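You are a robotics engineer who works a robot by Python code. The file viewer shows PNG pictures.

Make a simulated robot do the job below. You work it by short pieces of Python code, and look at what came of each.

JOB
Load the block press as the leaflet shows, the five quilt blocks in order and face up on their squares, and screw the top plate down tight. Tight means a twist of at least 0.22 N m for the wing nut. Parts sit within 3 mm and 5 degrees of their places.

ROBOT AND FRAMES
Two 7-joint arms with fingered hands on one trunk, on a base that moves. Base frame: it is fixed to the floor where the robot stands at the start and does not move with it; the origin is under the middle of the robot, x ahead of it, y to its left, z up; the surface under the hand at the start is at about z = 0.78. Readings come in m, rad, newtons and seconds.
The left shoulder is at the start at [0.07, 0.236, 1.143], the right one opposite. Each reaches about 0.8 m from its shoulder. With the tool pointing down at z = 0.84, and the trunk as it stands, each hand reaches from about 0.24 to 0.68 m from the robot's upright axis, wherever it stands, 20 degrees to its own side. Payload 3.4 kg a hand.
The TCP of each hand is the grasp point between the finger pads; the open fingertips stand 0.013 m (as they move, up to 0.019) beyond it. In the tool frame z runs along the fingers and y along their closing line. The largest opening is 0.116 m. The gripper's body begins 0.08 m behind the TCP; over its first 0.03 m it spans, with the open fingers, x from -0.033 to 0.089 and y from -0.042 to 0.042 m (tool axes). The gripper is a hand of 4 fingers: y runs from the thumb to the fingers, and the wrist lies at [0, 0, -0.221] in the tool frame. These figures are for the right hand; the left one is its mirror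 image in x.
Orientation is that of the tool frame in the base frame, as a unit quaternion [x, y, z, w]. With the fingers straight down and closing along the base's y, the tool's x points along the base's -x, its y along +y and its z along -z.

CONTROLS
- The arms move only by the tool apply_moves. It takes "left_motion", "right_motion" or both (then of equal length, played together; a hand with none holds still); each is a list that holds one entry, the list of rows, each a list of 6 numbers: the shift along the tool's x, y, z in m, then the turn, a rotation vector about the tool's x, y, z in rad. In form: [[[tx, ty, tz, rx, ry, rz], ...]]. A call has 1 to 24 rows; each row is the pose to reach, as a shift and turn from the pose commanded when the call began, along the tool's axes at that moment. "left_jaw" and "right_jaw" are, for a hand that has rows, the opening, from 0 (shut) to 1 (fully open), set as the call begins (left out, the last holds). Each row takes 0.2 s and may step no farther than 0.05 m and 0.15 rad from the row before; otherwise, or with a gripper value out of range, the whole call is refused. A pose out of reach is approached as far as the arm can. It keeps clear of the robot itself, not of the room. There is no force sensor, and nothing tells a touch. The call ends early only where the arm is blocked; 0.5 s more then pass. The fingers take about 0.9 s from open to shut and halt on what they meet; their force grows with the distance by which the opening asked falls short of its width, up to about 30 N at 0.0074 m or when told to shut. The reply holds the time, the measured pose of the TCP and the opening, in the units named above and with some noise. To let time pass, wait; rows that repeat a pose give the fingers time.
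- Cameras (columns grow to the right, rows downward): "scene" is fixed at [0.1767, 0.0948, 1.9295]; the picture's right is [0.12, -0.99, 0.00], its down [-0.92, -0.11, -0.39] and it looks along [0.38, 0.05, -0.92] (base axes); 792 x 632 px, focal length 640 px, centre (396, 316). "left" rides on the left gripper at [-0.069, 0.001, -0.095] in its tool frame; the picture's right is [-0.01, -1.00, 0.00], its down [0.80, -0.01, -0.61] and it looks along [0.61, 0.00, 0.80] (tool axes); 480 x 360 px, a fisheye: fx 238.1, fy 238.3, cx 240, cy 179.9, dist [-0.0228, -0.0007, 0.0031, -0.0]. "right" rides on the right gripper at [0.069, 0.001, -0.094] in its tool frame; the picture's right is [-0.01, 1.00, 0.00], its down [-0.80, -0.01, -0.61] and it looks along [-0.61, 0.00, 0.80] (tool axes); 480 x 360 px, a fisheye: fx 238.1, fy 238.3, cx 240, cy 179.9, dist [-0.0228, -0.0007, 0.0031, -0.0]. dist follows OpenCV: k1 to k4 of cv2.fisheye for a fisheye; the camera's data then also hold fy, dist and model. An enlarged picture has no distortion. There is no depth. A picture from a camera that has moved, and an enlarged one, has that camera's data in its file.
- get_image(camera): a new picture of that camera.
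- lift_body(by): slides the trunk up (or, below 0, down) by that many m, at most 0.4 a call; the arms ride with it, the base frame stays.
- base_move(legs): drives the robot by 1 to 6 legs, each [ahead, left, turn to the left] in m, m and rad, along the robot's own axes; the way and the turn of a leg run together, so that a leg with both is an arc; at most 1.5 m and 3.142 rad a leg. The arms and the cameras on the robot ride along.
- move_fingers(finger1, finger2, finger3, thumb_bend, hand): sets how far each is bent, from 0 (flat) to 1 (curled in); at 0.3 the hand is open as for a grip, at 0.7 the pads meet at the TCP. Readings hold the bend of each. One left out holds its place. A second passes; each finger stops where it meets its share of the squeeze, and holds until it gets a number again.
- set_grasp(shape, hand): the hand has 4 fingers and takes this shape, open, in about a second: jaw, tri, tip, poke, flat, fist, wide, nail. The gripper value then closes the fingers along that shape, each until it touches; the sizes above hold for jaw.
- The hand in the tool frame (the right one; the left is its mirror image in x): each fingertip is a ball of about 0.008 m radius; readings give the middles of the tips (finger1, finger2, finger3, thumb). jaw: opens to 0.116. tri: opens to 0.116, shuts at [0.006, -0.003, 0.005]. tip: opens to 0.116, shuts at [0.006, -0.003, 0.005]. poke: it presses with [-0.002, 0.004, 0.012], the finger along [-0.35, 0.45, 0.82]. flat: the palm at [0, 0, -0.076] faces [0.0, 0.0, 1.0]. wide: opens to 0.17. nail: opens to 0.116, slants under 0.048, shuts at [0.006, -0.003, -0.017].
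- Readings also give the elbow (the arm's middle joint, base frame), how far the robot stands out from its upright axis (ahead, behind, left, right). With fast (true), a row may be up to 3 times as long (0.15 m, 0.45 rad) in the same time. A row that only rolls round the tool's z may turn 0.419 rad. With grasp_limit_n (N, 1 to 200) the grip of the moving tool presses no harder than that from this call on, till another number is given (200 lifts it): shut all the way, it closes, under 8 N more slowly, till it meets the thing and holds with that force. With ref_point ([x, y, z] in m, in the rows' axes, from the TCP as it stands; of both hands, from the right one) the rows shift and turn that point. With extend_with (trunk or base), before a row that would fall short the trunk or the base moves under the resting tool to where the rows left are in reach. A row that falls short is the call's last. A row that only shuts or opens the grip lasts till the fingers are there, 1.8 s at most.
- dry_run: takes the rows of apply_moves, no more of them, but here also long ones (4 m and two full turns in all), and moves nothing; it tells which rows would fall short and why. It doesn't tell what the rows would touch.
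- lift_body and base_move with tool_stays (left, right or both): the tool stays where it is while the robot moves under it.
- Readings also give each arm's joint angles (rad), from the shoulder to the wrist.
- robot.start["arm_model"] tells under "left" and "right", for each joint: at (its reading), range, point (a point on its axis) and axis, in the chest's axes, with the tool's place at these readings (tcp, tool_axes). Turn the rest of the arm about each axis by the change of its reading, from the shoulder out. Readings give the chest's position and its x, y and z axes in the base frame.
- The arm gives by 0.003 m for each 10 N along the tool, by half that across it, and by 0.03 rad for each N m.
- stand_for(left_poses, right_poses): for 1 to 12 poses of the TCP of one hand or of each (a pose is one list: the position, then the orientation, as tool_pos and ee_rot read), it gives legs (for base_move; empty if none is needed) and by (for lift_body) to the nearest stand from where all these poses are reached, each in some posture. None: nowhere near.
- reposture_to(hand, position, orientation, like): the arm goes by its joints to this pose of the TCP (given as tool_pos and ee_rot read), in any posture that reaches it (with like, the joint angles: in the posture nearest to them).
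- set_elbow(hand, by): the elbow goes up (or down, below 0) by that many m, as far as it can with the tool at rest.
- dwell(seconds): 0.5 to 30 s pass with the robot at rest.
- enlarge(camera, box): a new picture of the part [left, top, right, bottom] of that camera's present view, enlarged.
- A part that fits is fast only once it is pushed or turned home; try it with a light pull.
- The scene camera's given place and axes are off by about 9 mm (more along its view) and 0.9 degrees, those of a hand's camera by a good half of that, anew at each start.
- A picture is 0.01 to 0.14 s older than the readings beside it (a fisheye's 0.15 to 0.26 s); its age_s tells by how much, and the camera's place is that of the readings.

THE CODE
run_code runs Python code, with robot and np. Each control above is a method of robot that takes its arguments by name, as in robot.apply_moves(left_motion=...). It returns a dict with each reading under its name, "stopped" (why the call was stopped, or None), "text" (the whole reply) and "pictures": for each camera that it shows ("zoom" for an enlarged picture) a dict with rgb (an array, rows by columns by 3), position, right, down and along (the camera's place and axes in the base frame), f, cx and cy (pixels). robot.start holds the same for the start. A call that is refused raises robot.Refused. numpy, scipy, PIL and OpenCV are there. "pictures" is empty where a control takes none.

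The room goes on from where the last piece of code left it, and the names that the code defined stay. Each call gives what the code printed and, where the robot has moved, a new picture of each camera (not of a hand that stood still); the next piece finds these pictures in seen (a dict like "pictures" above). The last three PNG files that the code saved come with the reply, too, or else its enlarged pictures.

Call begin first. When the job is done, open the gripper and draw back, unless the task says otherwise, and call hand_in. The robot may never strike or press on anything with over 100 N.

Request:
begin()

```text
The code runs in /workdir/runs/start0.
clock: 0.0
left_tool_pos: [0.4023, 0.334, 1.0854]
left_ee_rot: [0.0, 1.0, -0.001, -0.001]
left_finger_gap: 0.1159
left_shape: jaw
left_bend: [0.3, 0.3, 0.3, 0.3]
left_fingertips: [[-0.0189, 0.0656, 0.0043], [0.0186, 0.0661, 0.0046], [0.0185, -0.0654, 0.0047], [-0.019, -0.0655, 0.0049]]
left_joint angles: [1.758, 1.267, -1.255, 1.913, 1.805, -2.011, 2.279]
left_elbow: [0.1735, 0.4912, 1.1715]
right_tool_pos: [0.4627, -0.1081, 1.072]
right_ee_rot: [0.0, 1.0, -0.001, 0.0]
right_finger_gap: 0.116
right_shape: jaw
right_bend: [0.3, 0.3, 0.3, 0.3]
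right_fingertips: [[0.0195, 0.0656, 0.0049], [-0.0188, 0.0653, 0.0049], [-0.0189, -0.0663, 0.0042], [0.0192, -0.0668, 0.0045]]
right_joint angles: [1.604, 0.51, -1.143, 1.639, -1.508, 2.011, 2.721]
right_elbow: [0.3212, -0.3473, 1.1626]
trunk travel left (down, up): [-0.65, 0.29]
robot x, y, heading: [-0.0007, -0.0008, -0.003]
stands out: [0.509, 0.263, 0.558, 0.419]
chest position: [0.0011, 0.0003, 1.1439]
chest axes: [[1.0, 0.0, -0.0027], [0.0, 1.0, -0.0008], [0.0027, 0.0008, 1.0]]
at 0 s; pictures: scene, right, left
```

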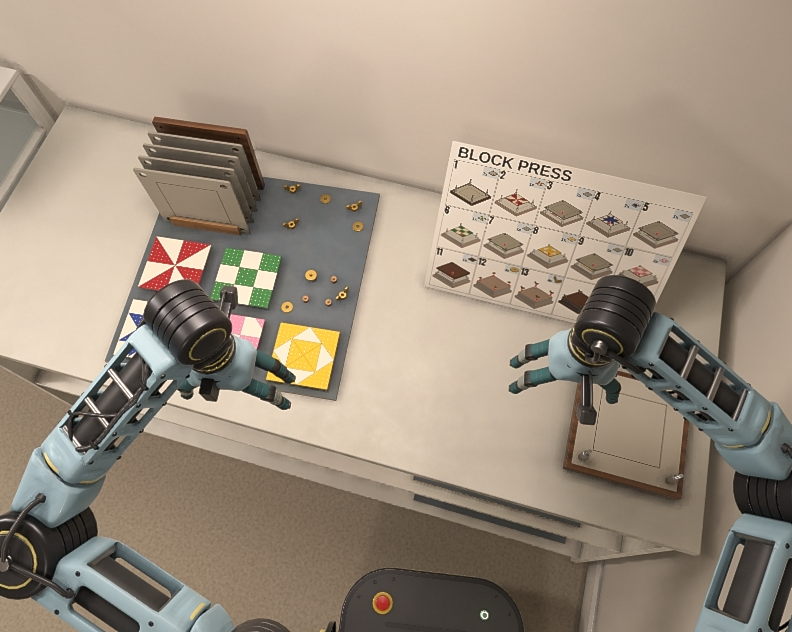

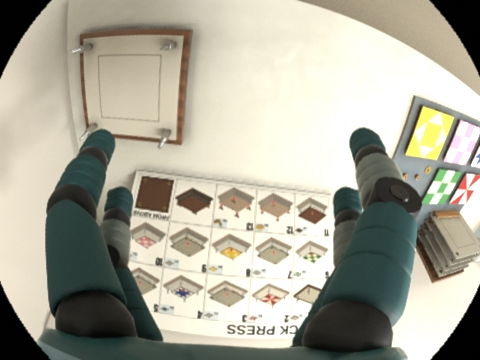

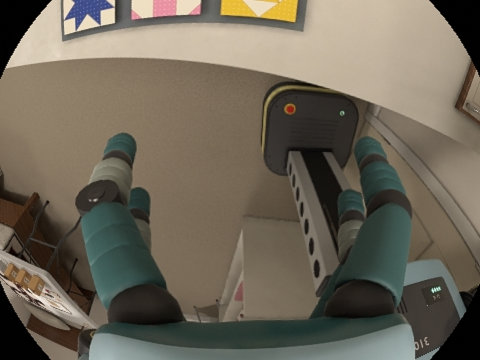

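```python
import os
print(robot.start.keys())
print(robot.start['arm_model'])
for k,v in robot.start['pictures'].items(): print(k,{a:b for a,b in v.items() if a!='rgb'})
from PIL import Image
def save(a,name):
    Image.fromarray(a).save(name)
r=robot.enlarge(camera='scene',box=[420,130,570,310]); save(r['pictures']['zoom']['rgb'],'a.png'); print(r['pictures']['zoom']['rgb'].shape, {a:b for a,b in r['pictures']['zoom'].items() if a!='rgb'})
r=robot.enlarge(camera='scene',box=[550,160,710,330]); save(r['pictures']['zoom']['rgb'],'b.png')
r=robot.enlarge(camera='scene',box=[100,100,400,410]); save(r['pictures']['zoom']['rgb'],'c.png')
```

```text
dict_keys(['stopped', 'text', 'clock', 'left_tool_pos', 'left_ee_rot', 'left_finger_gap', 'left_shape', 'left_bend', 'left_fingertips', 'left_joint angles', 'left_elbow', 'right_tool_pos', 'right_ee_rot', 'right_finger_gap', 'right_shape', 'right_bend', 'right_fingertips', 'right_joint angles', 'right_elbow', 'trunk travel left (down, up)', 'robot x, y, heading', 'stands out', 'chest position', 'chest axes', 'pictures', 'arm_model'])
{'left': {'at': [1.75685, 1.26659, -1.25454, 1.9134, 1.80554, -2.01097, 2.27923], 'range': [[-1.15192, 2.96706], [-0.40143, 2.56563], [-2.56563, 2.56563], [0.03491, 2.51327], [-2.86234, 2.86234], [-2.00713, 2.00713], [-3.00197, 3.00197]], 'point': [[0.0669, 0.1682, 0.0004], [0.0669, 0.2351, 0.0005], [0.0911, 0.3134, 0.0051], [0.1713, 0.4879, 0.0297], [0.2538, 0.4537, 0.0774], [0.3952, 0.3321, 0.1658], [0.3954, 0.3322, 0.1108]], 'axis': [[0.0, -1.0, -0.0008], [-0.1876, -0.0008, 0.9823], [-0.2942, -0.9541, -0.057], [0.4697, -0.0924, -0.878], [-0.6852, 0.589, -0.4285], [-0.6507, -0.7593, -0.0033], [-0.0042, -0.0008, 1.0]], 'slides': [False, False, False, False, False, False, False], 'tcp': [0.3961, 0.3323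, -0.0556], 'tool_axes': [[-1.0, 0.0001, -0.0042], [0.0001, 1.0, 0.0008], [0.0042, 0.0008, -1.0]]}, 'right': {'at': [1.60413, 0.50894, -1.14354, 1.63886, -1.50831, 2.0101, 2.72062], 'range': [[-1.15192, 2.96706], [-0.40143, 2.56563], [-2.56563, 2.56563], [0.03491, 2.51327], [-2.86234, 2.86234], [-2.00713, 2.00713], [-3.00197, 3.00197]], 'point': [[0.0669, -0.1702, 0.0001], [0.0669, -0.2371, 0.0001], [0.1385, -0.277, 0.0026], [0.3179, -0.3476, 0.0209], [0.3794, -0.2798, 0.0642], [0.4554, -0.1094, 0.1524], [0.4556, -0.1093, 0.0974]], 'axis': [[0.0, -1.0, -0.0008], [0.036, 0.0008, -0.9994], [0.8727, -0.4873, 0.031], [-0.2346, -0.3626, 0.9019], [0.3679, 0.8257, 0.4277], [-0.9127, 0.4086, -0.0038], [0.0045, 0.0008, -1.0]], 'slides': [False, False, False, False, False, False, False], 'tcp': [0.4564, -0.1092, -0.069], 'tool_axes': [[-1.0, 0.0001, -0.0045], [0.0001, 1.0, 0.0008], [0.0045, 0.0008, -1.0]]}}
scene {'position': array([0.1767, 0.0948, 1.9295]), 'right': array([ 0.1212, -0.9926,  0.    ]), 'down': array([-0.9159, -0.1118, -0.3855]), 'along': array([ 0.3826,  0.0467, -0.9227]), 'f': 639.8, 'cx': 396.0, 'cy': 316.0, 'age_s': 0.039}
right {'position': array([ 0.3935, -0.1078,  1.1663]), 'right': array([ 9.3e-03,  1.0e+00, -8.0e-04]), 'down': array([ 0.7944, -0.0069,  0.6074]), 'along': array([ 0.6074, -0.0062, -0.7944]), 'f': 238.1, 'cx': 240.0, 'cy': 179.9, 'fy': 238.3, 'dist': array([-0.0228, -0.0007,  0.0031, -0.    ]), 'model': 'fisheye', 'age_s': 0.23}
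left {'position': array([0.472 , 0.3345, 1.1776]), 'right': array([ 0.0097, -1.    ,  0.    ]), 'down': array([-0.7932, -0.0076,  0.609 ]), 'along': array([-0.6089, -0.0059, -0.7932]), 'f': 238.1, 'cx': 240.0, 'cy': 179.9, 'fy': 238.3, 'dist': array([-0.0228, -0.0007,  0.0031, -0.    ]), 'model': 'fisheye', 'age_s': 0.196}
(632, 792, 3) {'position': array([0.1767, 0.0948, 1.9295]), 'right': array([ 0.1212, -0.9926,  0.    ]), 'down': array([-0.9159, -0.1118, -0.3855]), 'along': array([ 0.3826,  0.0467, -0.9227]), 'f': 2246.4, 'cx': 48.4, 'cy': 653.1, 'age_s': 0.039}
at 0 s; pictures: a.png, b.png, c.png
```

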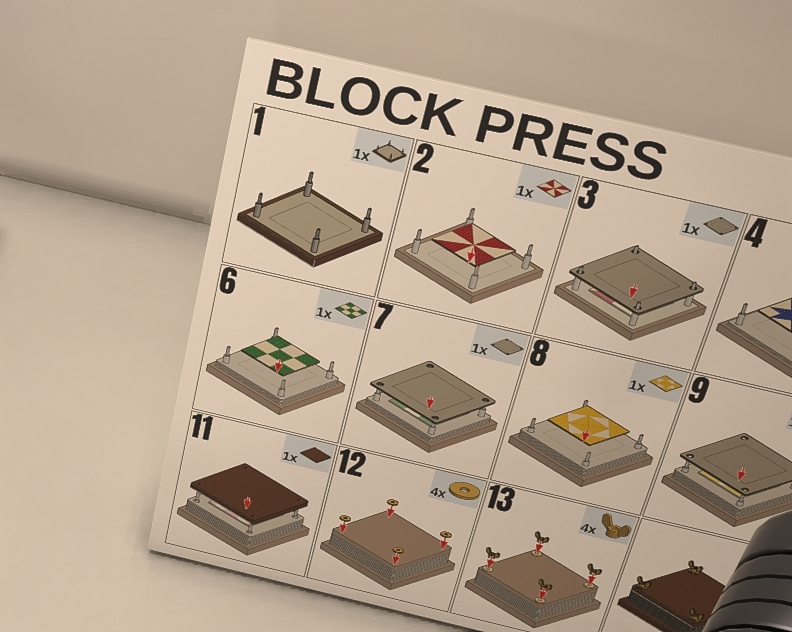

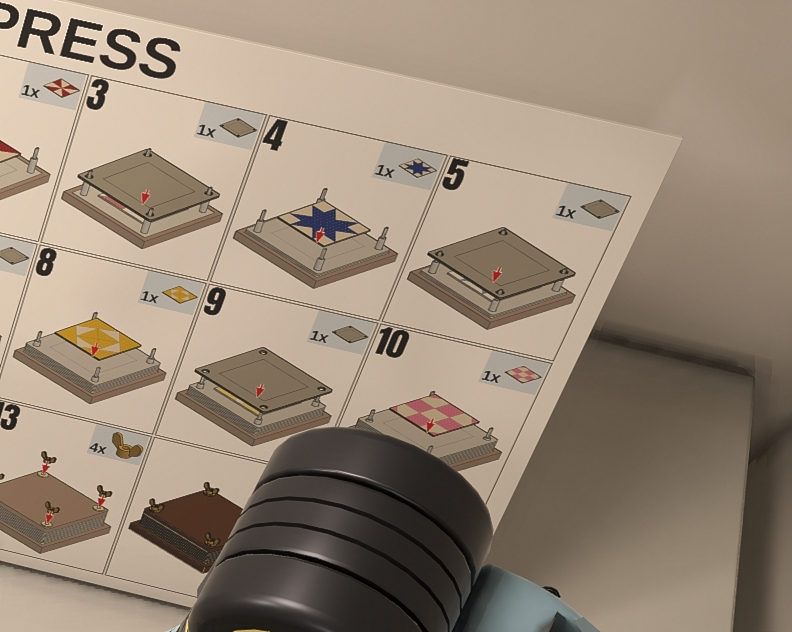

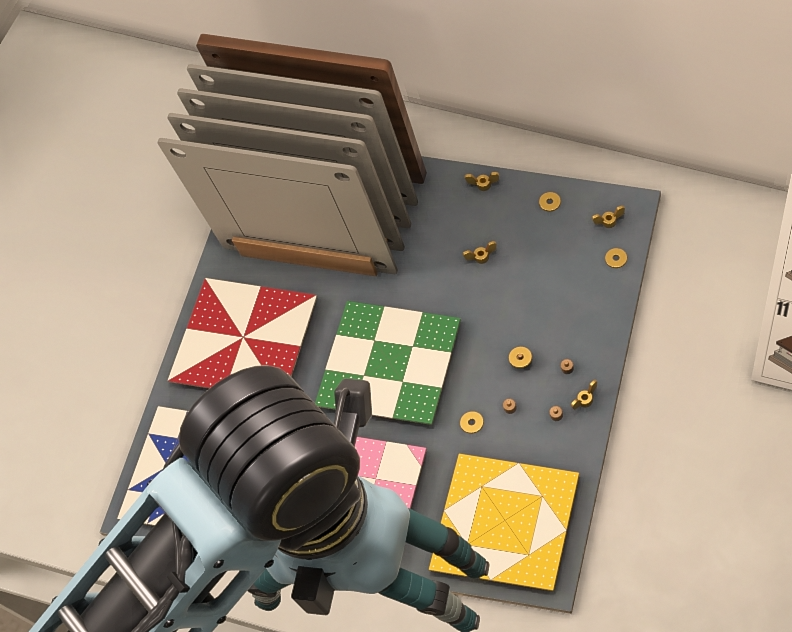

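```python
def zoom(cam,box,name='z.png'):
    r=robot.enlarge(camera=cam,box=box); z=r['pictures']['zoom']; save(z['rgb'],name); return z
z=zoom('scene',[265,170,385,250],'a.png')
z=zoom('scene',[265,255,365,325],'b.png')
z=zoom('scene',[125,105,285,250],'c.png')
```

```text
at 0 s; pictures: a.png, b.png, c.png
```

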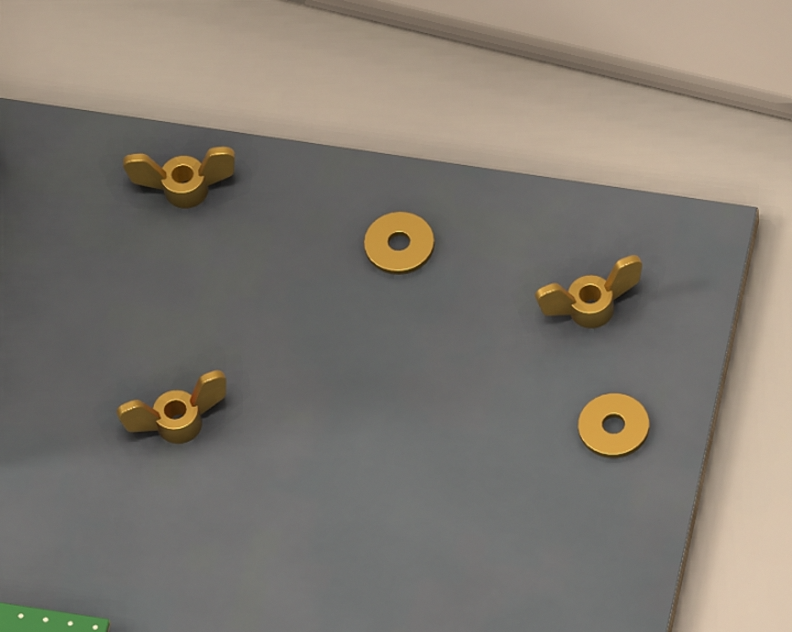

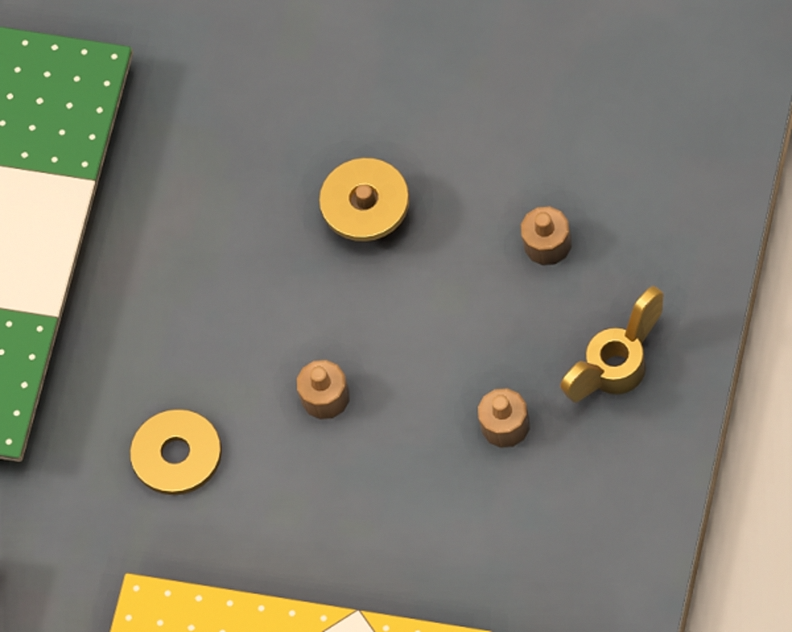

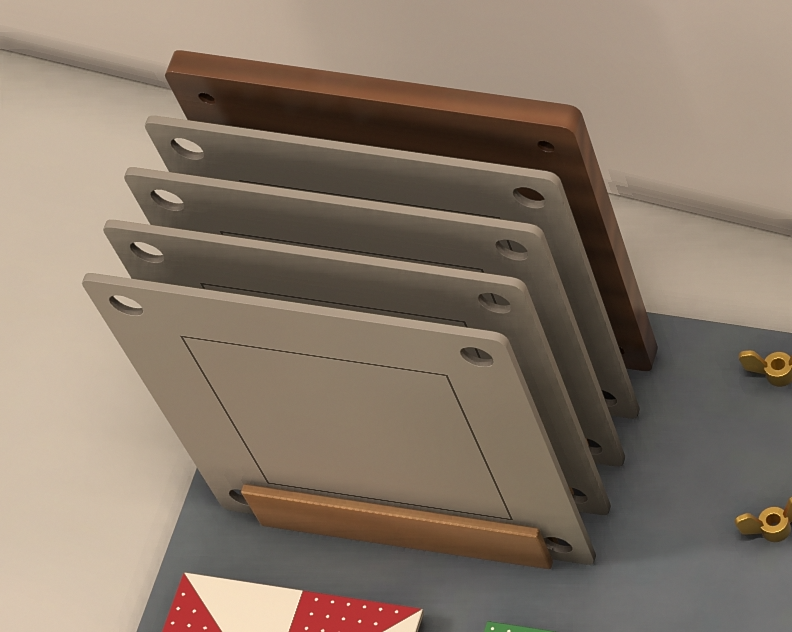

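```python
z=zoom('right',[120,165,240,255],'a.png')
z=zoom('right',[55,10,205,160],'b.png')
z=zoom('scene',[555,365,705,505],'c.png')
```

```text
at 0 s; pictures: a.png, b.png, c.png
```

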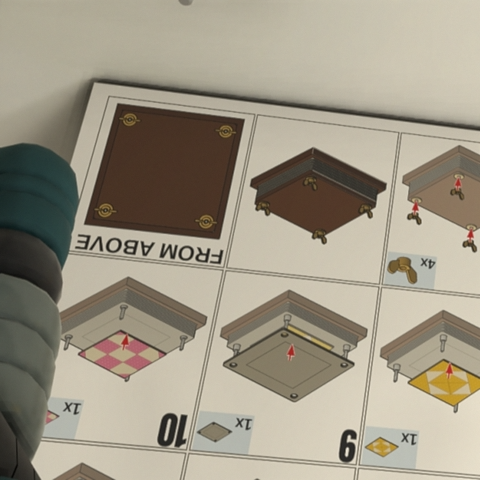

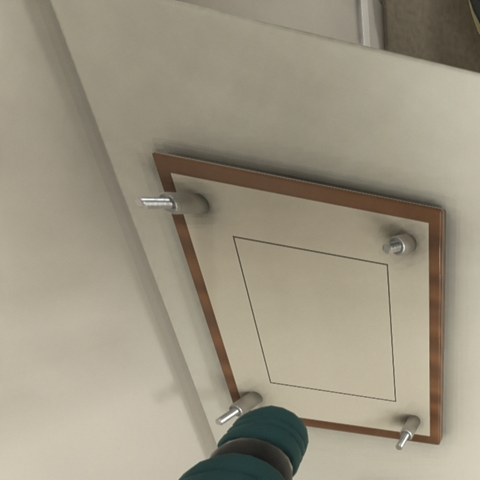

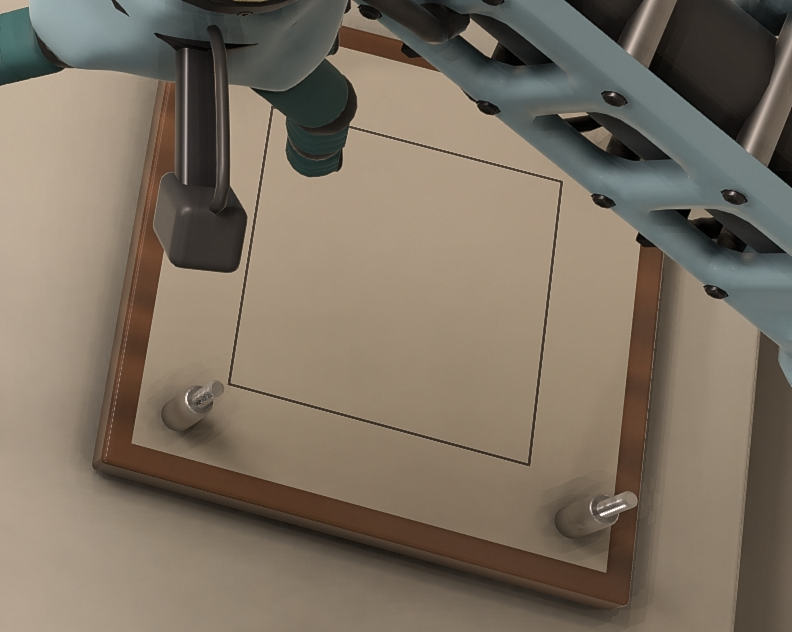

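```python
lib = r'''
import numpy as np, cv2, time
from PIL import Image, ImageDraw
from scipy.spatial.transform import Rotation as Rot
from scipy.optimize import least_squares
np.set_printoptions(precision=4, suppress=True, linewidth=160)
def save(a,name):
    Image.fromarray(np.ascontiguousarray(a)).save(name)
def camR(p):
    M=np.stack([p['right'],p['down'],p['along']],axis=1).astype(float)
    u,s,vt=np.linalg.svd(M); return u@vt
def ray_cam(p,uv):
    uv=np.atleast_2d(np.array(uv,float))
    x=(uv[:,0]-p['cx'])/p['f']; y=(uv[:,1]-p['cy'])/p.get('fy',p['f'])
    if p.get('model')=='fisheye':
        k=p['dist']; td=np.hypot(x,y); t=td.copy()
        for _ in range(20):
            t=td/(1+k[0]*t**2+k[1]*t**4+k[2]*t**6+k[3]*t**8)
        s=np.where(td>1e-9,np.sin(t)/np.maximum(td,1e-9),1)
        d=np.stack([x*s,y*s,np.cos(t)],1)
    else:
        d=np.stack([x,y,np.ones_like(x)],1); d/=np.linalg.norm(d,axis=1,keepdims=True)
    return d
def proj_cam(p,c):
    c=np.atleast_2d(c)
    if p.get('model')=='fisheye':
        k=p['dist']; r=np.hypot(c[:,0],c[:,1]); t=np.arctan2(r,c[:,2])
        td=t*(1+k[0]*t**2+k[1]*t**4+k[2]*t**6+k[3]*t**8)
        s=td/np.maximum(r,1e-12)
        return np.stack([p['cx']+p['f']*c[:,0]*s,p['cy']+p.get('fy',p['f'])*c[:,1]*s],1)
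    return np.stack([p['cx']+p['f']*c[:,0]/c[:,2],p['cy']+p['f']*c[:,1]/c[:,2]],1)
def rays(p,uv): return ray_cam(p,uv)@camR(p).T
def proj(p,X): return proj_cam(p,(np.atleast_2d(np.array(X,float))-p['position'])@camR(p))
def onz(p,uv,z):
    d=rays(p,uv); t=(z-p['position'][2])/d[:,2]
    return p['position']+d*t[:,None]
def triang(ps,uvs):
    A=np.zeros((3,3)); b=np.zeros(3); ds=[]
    for p,uv in zip(ps,uvs):
        d=rays(p,uv)[0]; M=np.eye(3)-np.outer(d,d); A+=M; b+=M@p['position']; ds.append(M)
    X=np.linalg.solve(A,b)
    return X,[np.linalg.norm(M@(X-p['position'])) for M,p in zip(ds,ps)]
'''
open('lib.py','w').write(lib); exec(lib)
S=robot.start['pictures']['scene']
for n,uv in dict(red=[(157,237),(211,245),(197,295),(139,286)],green=[(227,248),(281,256),(268,309),(211,299)],yellow=[(281,322),(339,331),(329,390),(266,381)],press=[(565,465),(683,497)],sq=[(594,450),(660,467),(667,404)],mat=[(380,194),(336,401),(103,361)],table=[(727,262),(701,555),(68,101),(0,358)]).items():
    print(n,onz(S,uv,0.785))
print(os.getcwd())
```

```text
red [[0.7658 0.6589 0.785 ]
 [0.761  0.545  0.785 ]
 [0.6483 0.5464 0.785 ]
 [0.6535 0.665  0.785 ]]
green [[0.7582 0.5112 0.785 ]
 [0.7534 0.399  0.785 ]
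 [0.6358 0.402  0.785 ]
 [0.6432 0.5171 0.785 ]]
yellow [[0.6119 0.3717 0.785 ]
 [0.6071 0.2576 0.785 ]
 [0.4891 0.2578 0.785 ]
 [0.492  0.3768 0.785 ]]
press [[ 0.4043 -0.1782  0.785 ]
 [ 0.374  -0.3824  0.785 ]]
sq [[ 0.4371 -0.229   0.785 ]
 [ 0.4211 -0.3447  0.785 ]
 [ 0.538  -0.3616  0.785 ]]
mat [[0.9237 0.2199 0.785 ]
 [0.47   0.2416 0.785 ]
 [0.4933 0.6894 0.785 ]]
table [[ 0.8486 -0.4933  0.785 ]
 [ 0.2821 -0.4076  0.785 ]
 [ 1.0833  0.9507  0.785 ]
 [ 0.4755  0.884   0.785 ]]
/workdir/runs/start0
at 0 s; pictures: none, as the robot has not moved
```

```python
import time
t=time.time()
r=robot.get_image(camera='right'); print(r.keys()); print(r['text']); print(time.time()-t)
L=[]
for i in range(6):
    t=time.time(); r=robot.dwell(seconds=0.5); L.append(list(r['right_tool_pos'])+list(r['right_ee_rot'])+list(r['robot x, y, heading'])+[time.time()-t])
print(np.array(L))
print('floor line',onz(S,[(590,570),(584,630)],0.0))
print('corner',onz(S,[(727,262)],0.78))
z=zoom('scene',[540,380,792,632],'a.png')
z=zoom('left',[40,0,320,60],'b.png')
```

```text
dict_keys(['stopped', 'text', 'taken', 'pictures'])
taken
1.6398801803588867
[[ 0.4631 -0.1083  1.0715  0.      1.     -0.001  -0.001  -0.0007 -0.0008 -0.003   0.652 ]
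 [ 0.463  -0.1083  1.0715  0.      1.     -0.001  -0.001  -0.0007 -0.0008 -0.003   0.6147]
 [ 0.463  -0.1083  1.0715  0.      1.     -0.001  -0.001  -0.0007 -0.0008 -0.003   0.6341]
 [ 0.463  -0.1083  1.0715  0.      1.     -0.001  -0.001  -0.0007 -0.0008 -0.003   0.6234]
 [ 0.463  -0.1083  1.0715  0.      1.     -0.001  -0.001  -0.0007 -0.0008 -0.003   0.6374]
 [ 0.463  -0.1083  1.0715  0.      1.     -0.001  -0.001  -0.0007 -0.0008 -0.003   0.6202]]
floor line [[ 0.2767 -0.4409  0.    ]
 [ 0.1224 -0.4255  0.    ]]
corner [[ 0.8516 -0.4958  0.78  ]]
at 3 s; pictures: scene, a.png, b.png
```

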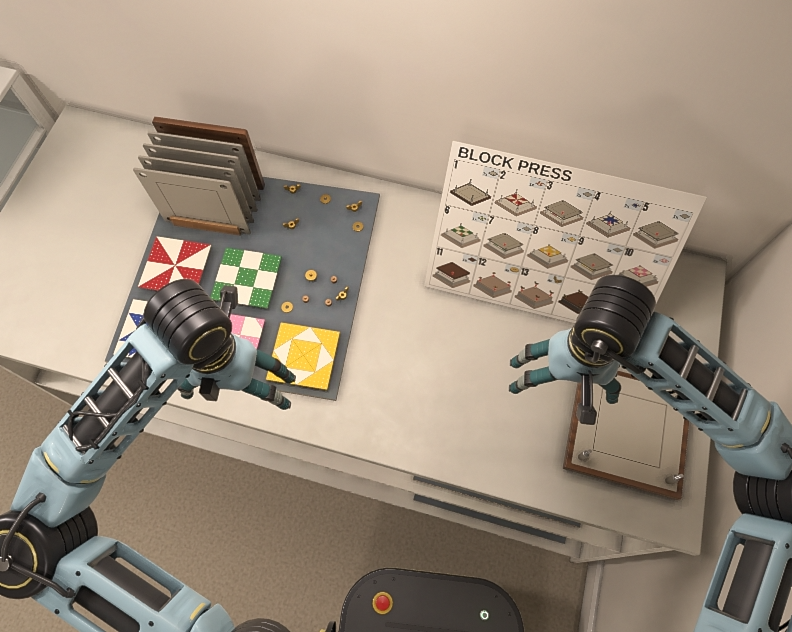

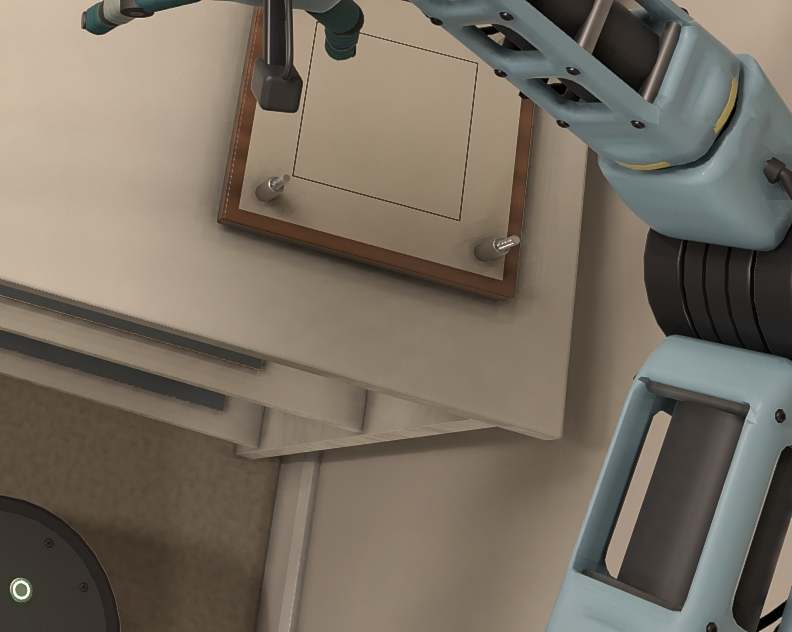

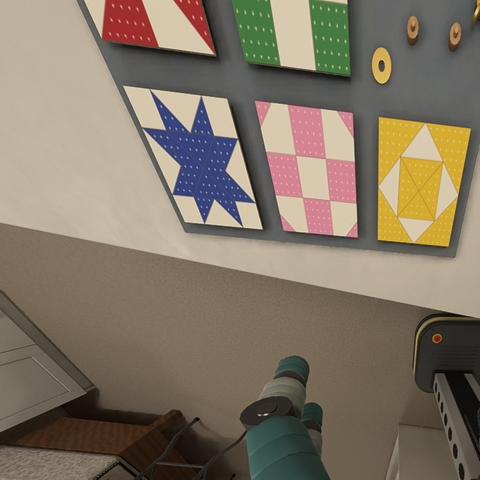

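```python
lib2 = r'''
ST={}
CMD={}
def upd(r):
    for k,v in r.items():
        if k not in('pictures','text'): ST[k]=v
    if r.get('stopped'): print('STOPPED:',r['stopped'])
    return r
def meas(h): return np.array(ST[h+'_tool_pos'],float), Rot.from_quat(ST[h+'_ee_rot']).as_matrix()
def sync(h): CMD[h]=meas(h)
def rv(v): return Rot.from_rotvec(np.array(v,float)).as_matrix()
def Rz(d): return rv([0,0,np.radians(d)])
def Rx(d): return rv([np.radians(d),0,0])
def Ry(d): return rv([0,np.radians(d),0])
def logR(R): return Rot.from_matrix(R).as_rotvec()
def quat(R): return [float(x) for x in Rot.from_matrix(R).as_quat()]
DOWN=np.diag([-1.,1,-1])
def interp(p0,R0,p1,R1,step,astep):
    w=logR(R0.T@R1); n=int(max(1,np.ceil(np.linalg.norm(p1-p0)/step-1e-9),np.ceil(np.linalg.norm(w)/astep-1e-9)))
    return [(p0+(p1-p0)*(i/n),R0@rv(w*i/n)) for i in range(1,n+1)]
def rows_of(p0,R0,poses):
    return [[float(x) for x in np.r_[R0.T@(p-p0),logR(R0.T@R)]] for p,R in poses]
LAST={}
def play(h,poses,jaw=None,**kw):
    r=None
    i=0
    while i<len(poses):
        p0,R0=CMD[h]
        ch=[]
        for q in poses[i:i+24]:
            if ch and np.linalg.norm(logR(R0.T@q[1]))>2.9: break
            ch.append(q)
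        a={h+'_motion':[rows_of(p0,R0,ch)]}
        if jaw is not None and i==0: a[h+'_jaw']=float(jaw)
        r=upd(robot.apply_moves(**a,**kw)); LAST['r']=r
        CMD[h]=(ch[-1][0].copy(),ch[-1][1].copy())
        if r.get('stopped'):
            print(r['text'][:600]); sync(h); return r
        i+=len(ch)
    return r
def goto(h,p=None,R=None,jaw=None,step=0.035,astep=0.12,hold=0,**kw):
    p0,R0=CMD[h]
    p=p0 if p is None else np.array(p,float); R=R0 if R is None else R
    poses=interp(p0,R0,p,R,step,astep); poses+= [poses[-1]]*hold
    return play(h,poses,jaw,**kw)
def path(h,wps,jaw=None,step=0.035,astep=0.12,hold=0,**kw):
    p0,R0=CMD[h]; poses=[]
    for p,R in wps:
        p=p0 if p is None else np.array(p,float); R=R0 if R is None else R
        poses+=interp(p0,R0,p,R,step,astep); p0,R0=p,R
    poses+=[poses[-1]]*hold
    return play(h,poses,jaw,**kw)
def err(h):
    p,R=meas(h); p0,R0=CMD[h]
    return (p-p0)*1000, np.degrees(logR(R@R0.T))
def show(h):
    p,R=meas(h); e=err(h)
    print(h,'pos',p,'errmm',e[0].round(1),'errdeg',e[1].round(2),'gap',ST[h+'_finger_gap'],'q',np.array(ST[h+'_joint angles']).round(2),'elbow',ST[h+'_elbow'])
def dry(h,wps):
    p0,R0=CMD[h]
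    return robot.dry_run(**{h+'_motion':[rows_of(p0,R0,[(np.array(p,float),R) for p,R in wps])]})['text']
def zoom(cam,box,name=None):
    r=robot.enlarge(camera=cam,box=[float(b) for b in box]); z=r['pictures']['zoom']
    if name: save(z['rgb'],name)
    return z
def pic(cam): return robot.get_image(camera=cam)['pictures'][cam]
AM=robot.start['arm_model']
def fk(h,q):
    m=AM[h]; R=np.eye(3); t=np.zeros(3); pts=[]
    for a0,qq,pt,ax in zip(m['at'],q,m['point'],m['axis']):
        pt=np.array(pt); ax=np.array(ax); ax=ax/np.linalg.norm(ax)
        pts.append(R@pt+t)
        Ri=rv(ax*(qq-a0)); t=t+R@(pt-Ri@pt); R=R@Ri
    return R@np.array(m['tcp'])+t, R@np.array(m['tool_axes']).T, np.array(pts)
'''
open('lib2.py','w').write(lib2); exec(lib2)
upd(robot.dwell(seconds=0.5)); sync('left'); sync('right')
L0=robot.start['pictures']['left']
print(triang([S,L0],[(382,603),(290,109)]))
print(triang([S,L0],[(484,615),(342,113)]))
for z in (0.2,0.25,0.3):
    print(z,onz(S,[(340,625),(345,590),(375,569),(440,573),(500,583),(522,610)],z)[:,:2].ravel())
    print(z,onz(L0,[(266,100),(280,85),(320,87),(355,100),(358,130),(267,160),(285,176)],z)[:,:2].ravel())
print(fk('left',ST['left_joint angles']))
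```

```text
(array([0.1297, 0.1221, 0.2416]), [np.float64(0.0010382519641064076), np.float64(0.0010382519641064234)])
(array([ 0.1316, -0.1216,  0.241 ]), [np.float64(0.0015499092090801617), np.float64(0.0015499092090801008)])
0.2 [ 0.067   0.2189  0.1461  0.2187  0.2032  0.1512  0.2137 -0.0119  0.2088 -0.1627  0.1541 -0.2199]
0.2 [ 0.1522  0.2204  0.2229  0.1648  0.2285 -0.0122  0.1874 -0.1949  0.0355 -0.2487 -0.1545  0.1962 -0.2508  0.0945]
0.25 [ 0.0702  0.2153  0.1469  0.2152  0.2024  0.1496  0.2126 -0.0088  0.2079 -0.1552  0.1547 -0.2108]
0.25 [ 0.1685  0.2262  0.2356  0.1735  0.2409  0.0055  0.202  -0.1678  0.0578 -0.2189 -0.1224  0.2033 -0.2138  0.1068]
0.3 [ 0.0734  0.2118  0.1478  0.2116  0.2017  0.148   0.2116 -0.0057  0.2069 -0.1478  0.1554 -0.2017]
0.3 [ 0.1849  0.2321  0.2484  0.1822  0.2534  0.0233  0.2165 -0.1407  0.0801 -0.1891 -0.0904  0.2103 -0.1769  0.119 ]
(array([ 0.3964,  0.3323, -0.0552]), array([[-1.    , -0.    ,  0.0036],
       [-0.    ,  1.    ,  0.0005],
       [-0.0036,  0.0005, -1.    ]]), array([[0.0669, 0.1682, 0.0004],
       [0.0669, 0.2351, 0.0005],
       [0.0912, 0.3134, 0.0052],
       [0.1717, 0.4877, 0.0299],
       [0.2542, 0.4536, 0.0776],
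       [0.3956, 0.3321, 0.1662],
       [0.3958, 0.3322, 0.1112]]))
at 4 s; pictures: scene
```

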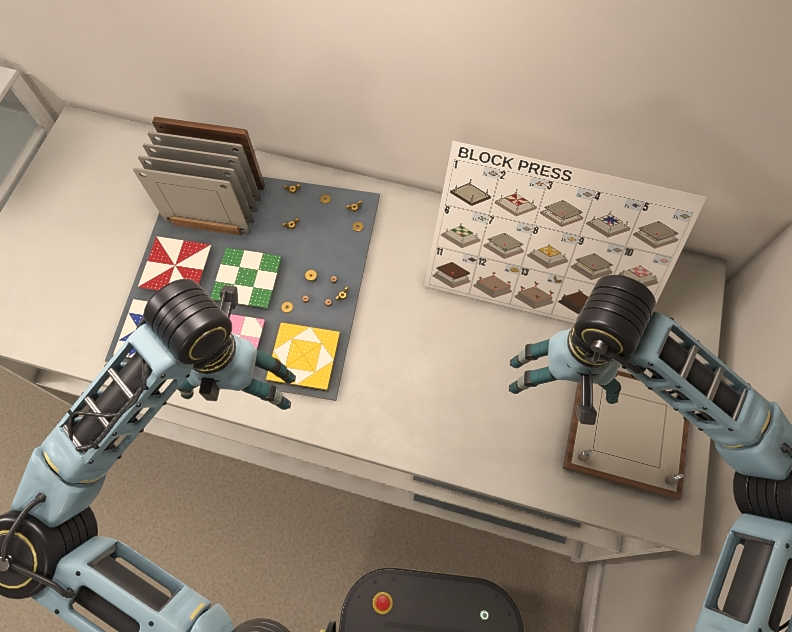

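```python
r=upd(robot.base_move(legs=[[0.0,0.2,0.0]])); print(r['text']); sync('left'); sync('right')
z=zoom('scene',[560,350,710,505],'a.png')
```

```text
clock: 5.7
left_tool_pos: [0.4029, 0.536, 1.0841]
left_ee_rot: [0.0, 1.0, -0.002, -0.001]
left_finger_gap: 0.1159
left_shape: jaw
left_bend: [0.3, 0.3, 0.3, 0.3]
left_fingertips: [[-0.0189, 0.0656, 0.0043], [0.0186, 0.0661, 0.0046], [0.0185, -0.0654, 0.0047], [-0.019, -0.0655, 0.0049]]
left_joint angles: [1.758, 1.265, -1.255, 1.911, 1.806, -2.012, 2.279]
left_elbow: [0.1758, 0.6877, 1.1731]
right_tool_pos: [0.4623, 0.095, 1.072]
right_ee_rot: [0.0, 1.0, -0.002, -0.001]
right_finger_gap: 0.116
right_shape: jaw
right_bend: [0.3, 0.3, 0.3, 0.3]
right_fingertips: [[0.0195, 0.0656, 0.0049], [-0.0188, 0.0653, 0.0049], [-0.0189, -0.0663, 0.0042], [0.0192, -0.0668, 0.0045]]
right_joint angles: [1.604, 0.508, -1.145, 1.637, -1.51, 2.011, 2.719]
right_elbow: [0.3209, -0.1472, 1.165]
trunk travel left (down, up): [-0.65, 0.29]
robot x, y, heading: [-0.0009, 0.2021, 0.001]
stands out: [0.51, 0.263, 0.559, 0.417]
chest position: [0.0025, 0.2028, 1.1438]
chest axes: [[1.0, 0.0, -0.0027], [0.0, 1.0, -0.0019], [0.0027, 0.0019, 1.0]]
at 6 s; pictures: scene, right, left, a.png
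```

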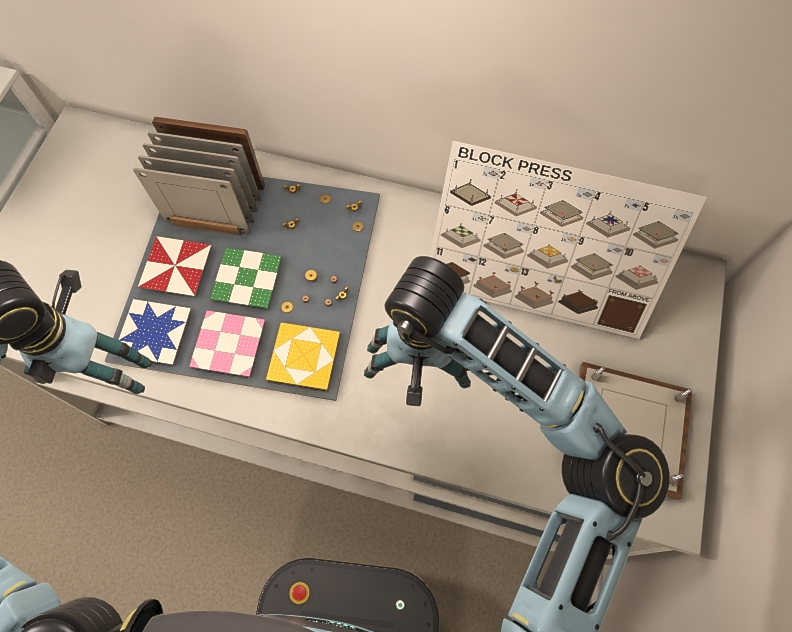

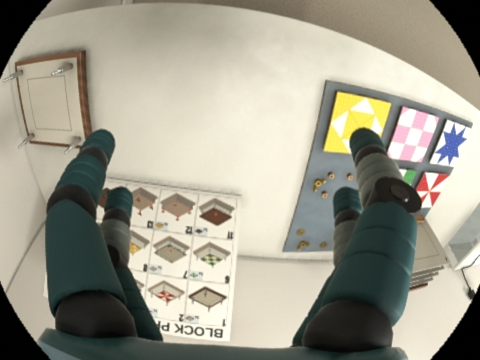

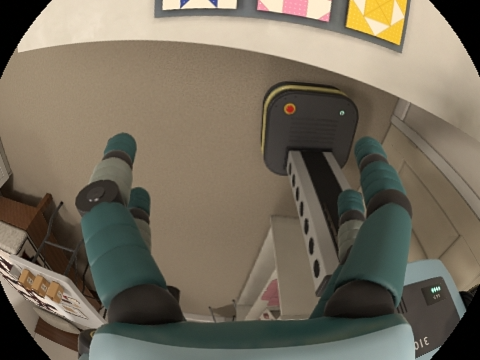

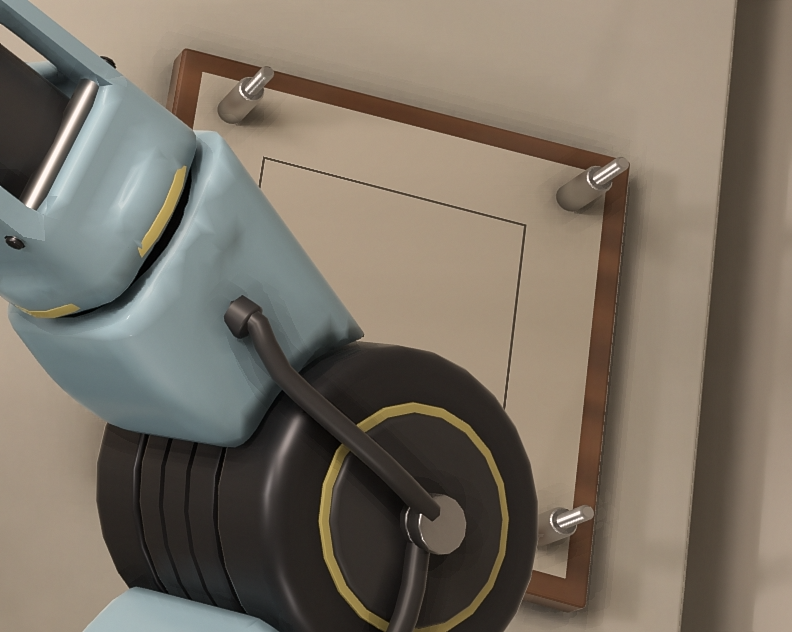

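```python
z=zoom('scene',[105,225,350,405],'a.png')
z=zoom('scene',[490,165,700,255],'b.png')
z=zoom('scene',[510,235,670,340],'c.png')
```

```text
at 6 s; pictures: a.png, b.png, c.png
```

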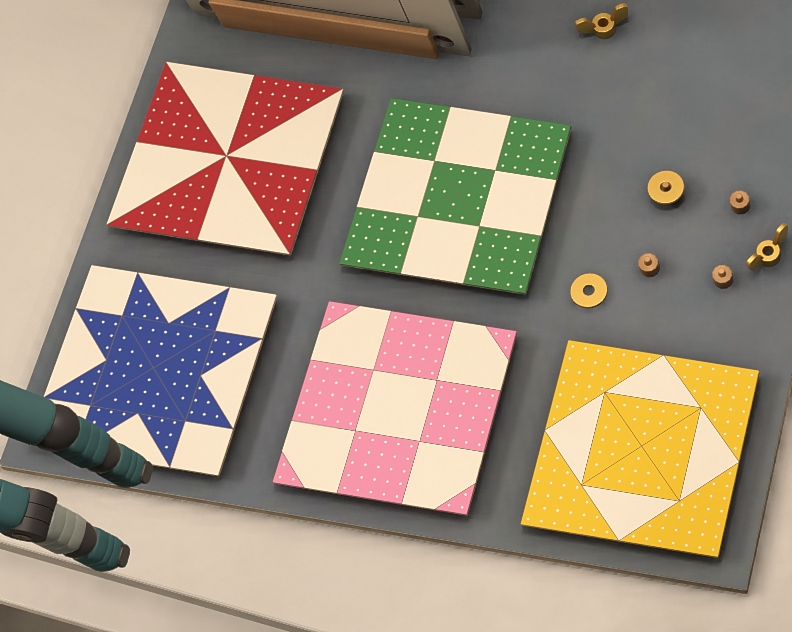

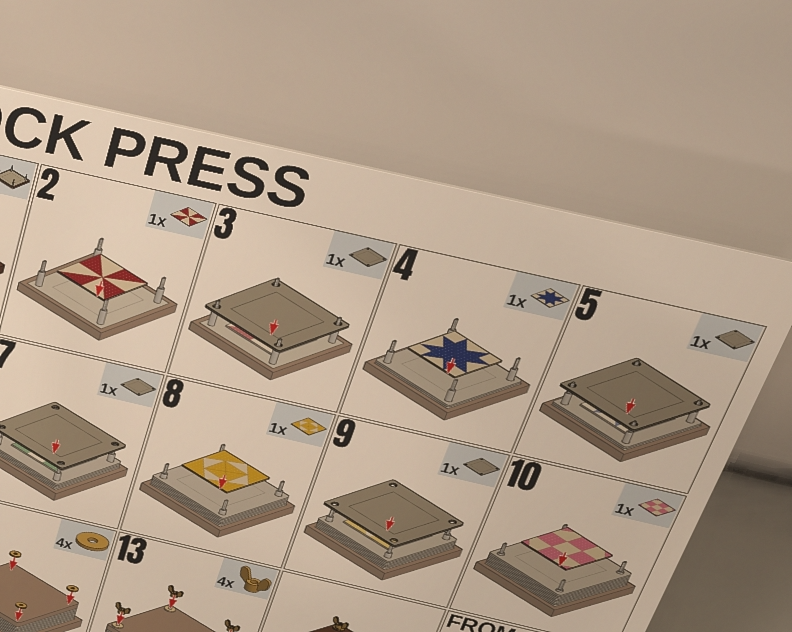

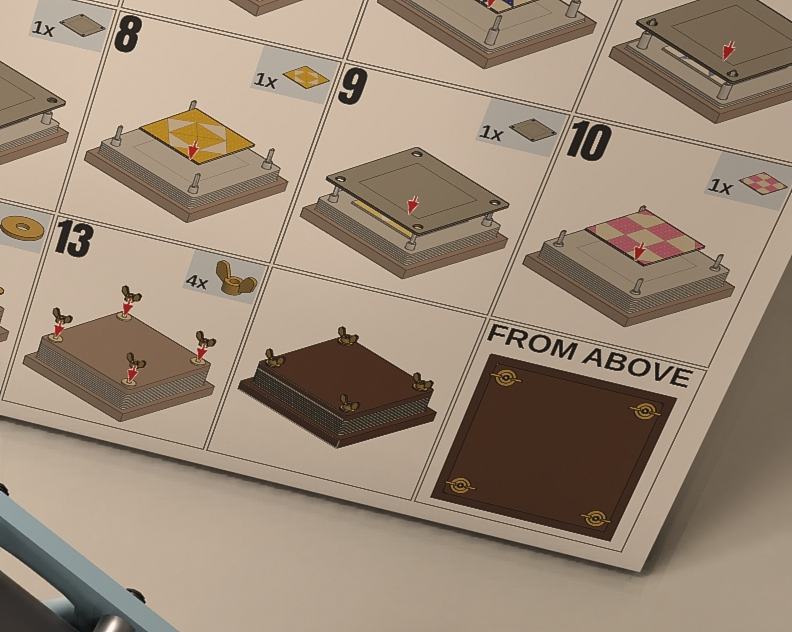

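```python
import pickle
SZ={}
for n,c in dict(red=(175,266),green=(246,278),blue=(153,331),pink=(228,343),yellow=(303,356)).items():
    SZ[n]=zoom('scene',[c[0]-66,c[1]-52.67,c[0]+66,c[1]+52.67])
pickle.dump(SZ,open('SZ.pkl','wb'))
print({k:v for k,v in SZ['red'].items() if k!='rgb'})
# right hand: look from the right side of the mat toward +y
R=Rz(75)@Ry(-25)@DOWN
print(R)
print(dry('right',[((0.5,0.10,0.95),DOWN),((0.52,0.14,0.86),R)]))
save(SZ['yellow']['rgb'],'a.png')
```

```text
{'position': array([0.1767, 0.0948, 1.9295]), 'right': array([ 0.1212, -0.9926,  0.    ]), 'down': array([-0.9159, -0.1118, -0.3855]), 'along': array([ 0.3826,  0.0467, -0.9227]), 'f': 3836.3, 'cx': 1721.2, 'cy': 615.8, 'age_s': 0.036}
[[-0.2346 -0.9659  0.1094]
 [-0.8754  0.2588  0.4082]
 [-0.4226  0.     -0.9063]]
every row is in reach
right fingertips at the last pose, as now bent (base frame): [[0.452, 0.14, 0.848], [0.46, 0.173, 0.864], [0.588, 0.139, 0.864], [0.579, 0.106, 0.848]]
at 6 s; pictures: scene, a.png
```

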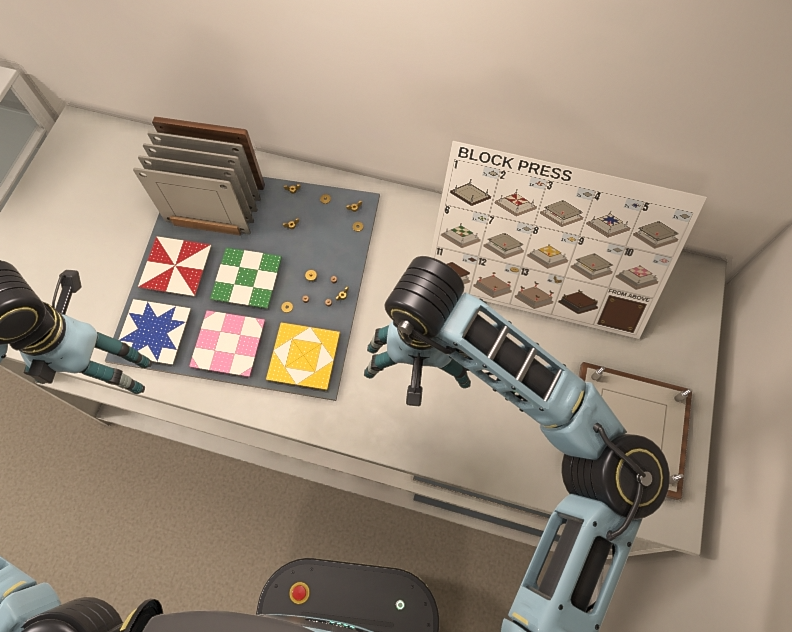

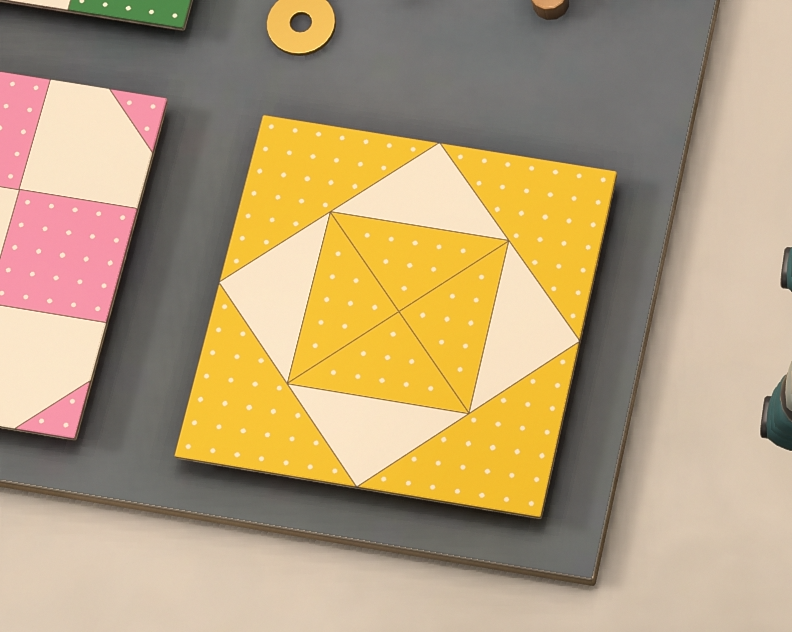

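```python
R=Rz(75)@Ry(-45)@DOWN
print(dry('right',[((0.5,0.10,0.95),DOWN),((0.52,0.12,0.835),R)]))
path('right',[((0.5,0.10,0.95),Rz(30)@DOWN),((0.52,0.12,0.835),R)],hold=1); show('right')
z=zoom('right',[170,60,350,200],'a.png')
```

```text
every row is in reach
right fingertips at the last pose, as now bent (base frame): [[0.453, 0.125, 0.818], [0.46, 0.151, 0.845], [0.587, 0.117, 0.845], [0.58, 0.091, 0.818]]
right pos [0.5182 0.1161 0.8355] errmm [-1.8 -3.9  0.5] errdeg [ 0.23 -0.01 -0.12] gap 0.116 q [ 1.02  0.87 -1.31  1.66 -1.41  0.79  0.79] elbow [0.2466, -0.226, 1.0436]
at 10 s; pictures: scene, right, a.png
```

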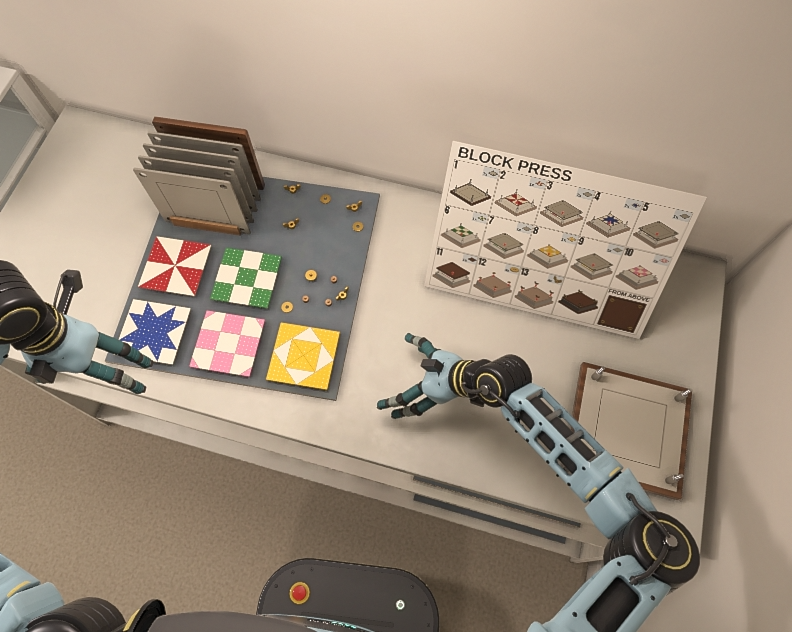

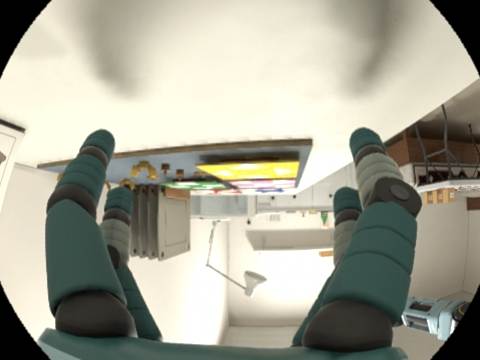

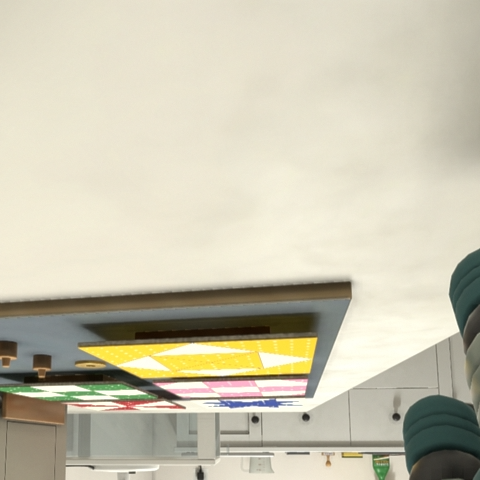

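```python
def zoomr(cam,box,name):
    z=zoom(cam,box); a=z['rgb'][::-1,::-1]; save(np.array(Image.fromarray(np.ascontiguousarray(a)).resize((960,960),Image.BICUBIC)),name); return z
z1=zoomr('right',[185,110,315,240],'a.png')
z2=zoomr('right',[110,150,220,270],'b.png')
z3=zoom('scene',[560,350,710,505],'c.png')
```

```text
at 10 s; pictures: a.png, b.png, c.png
```

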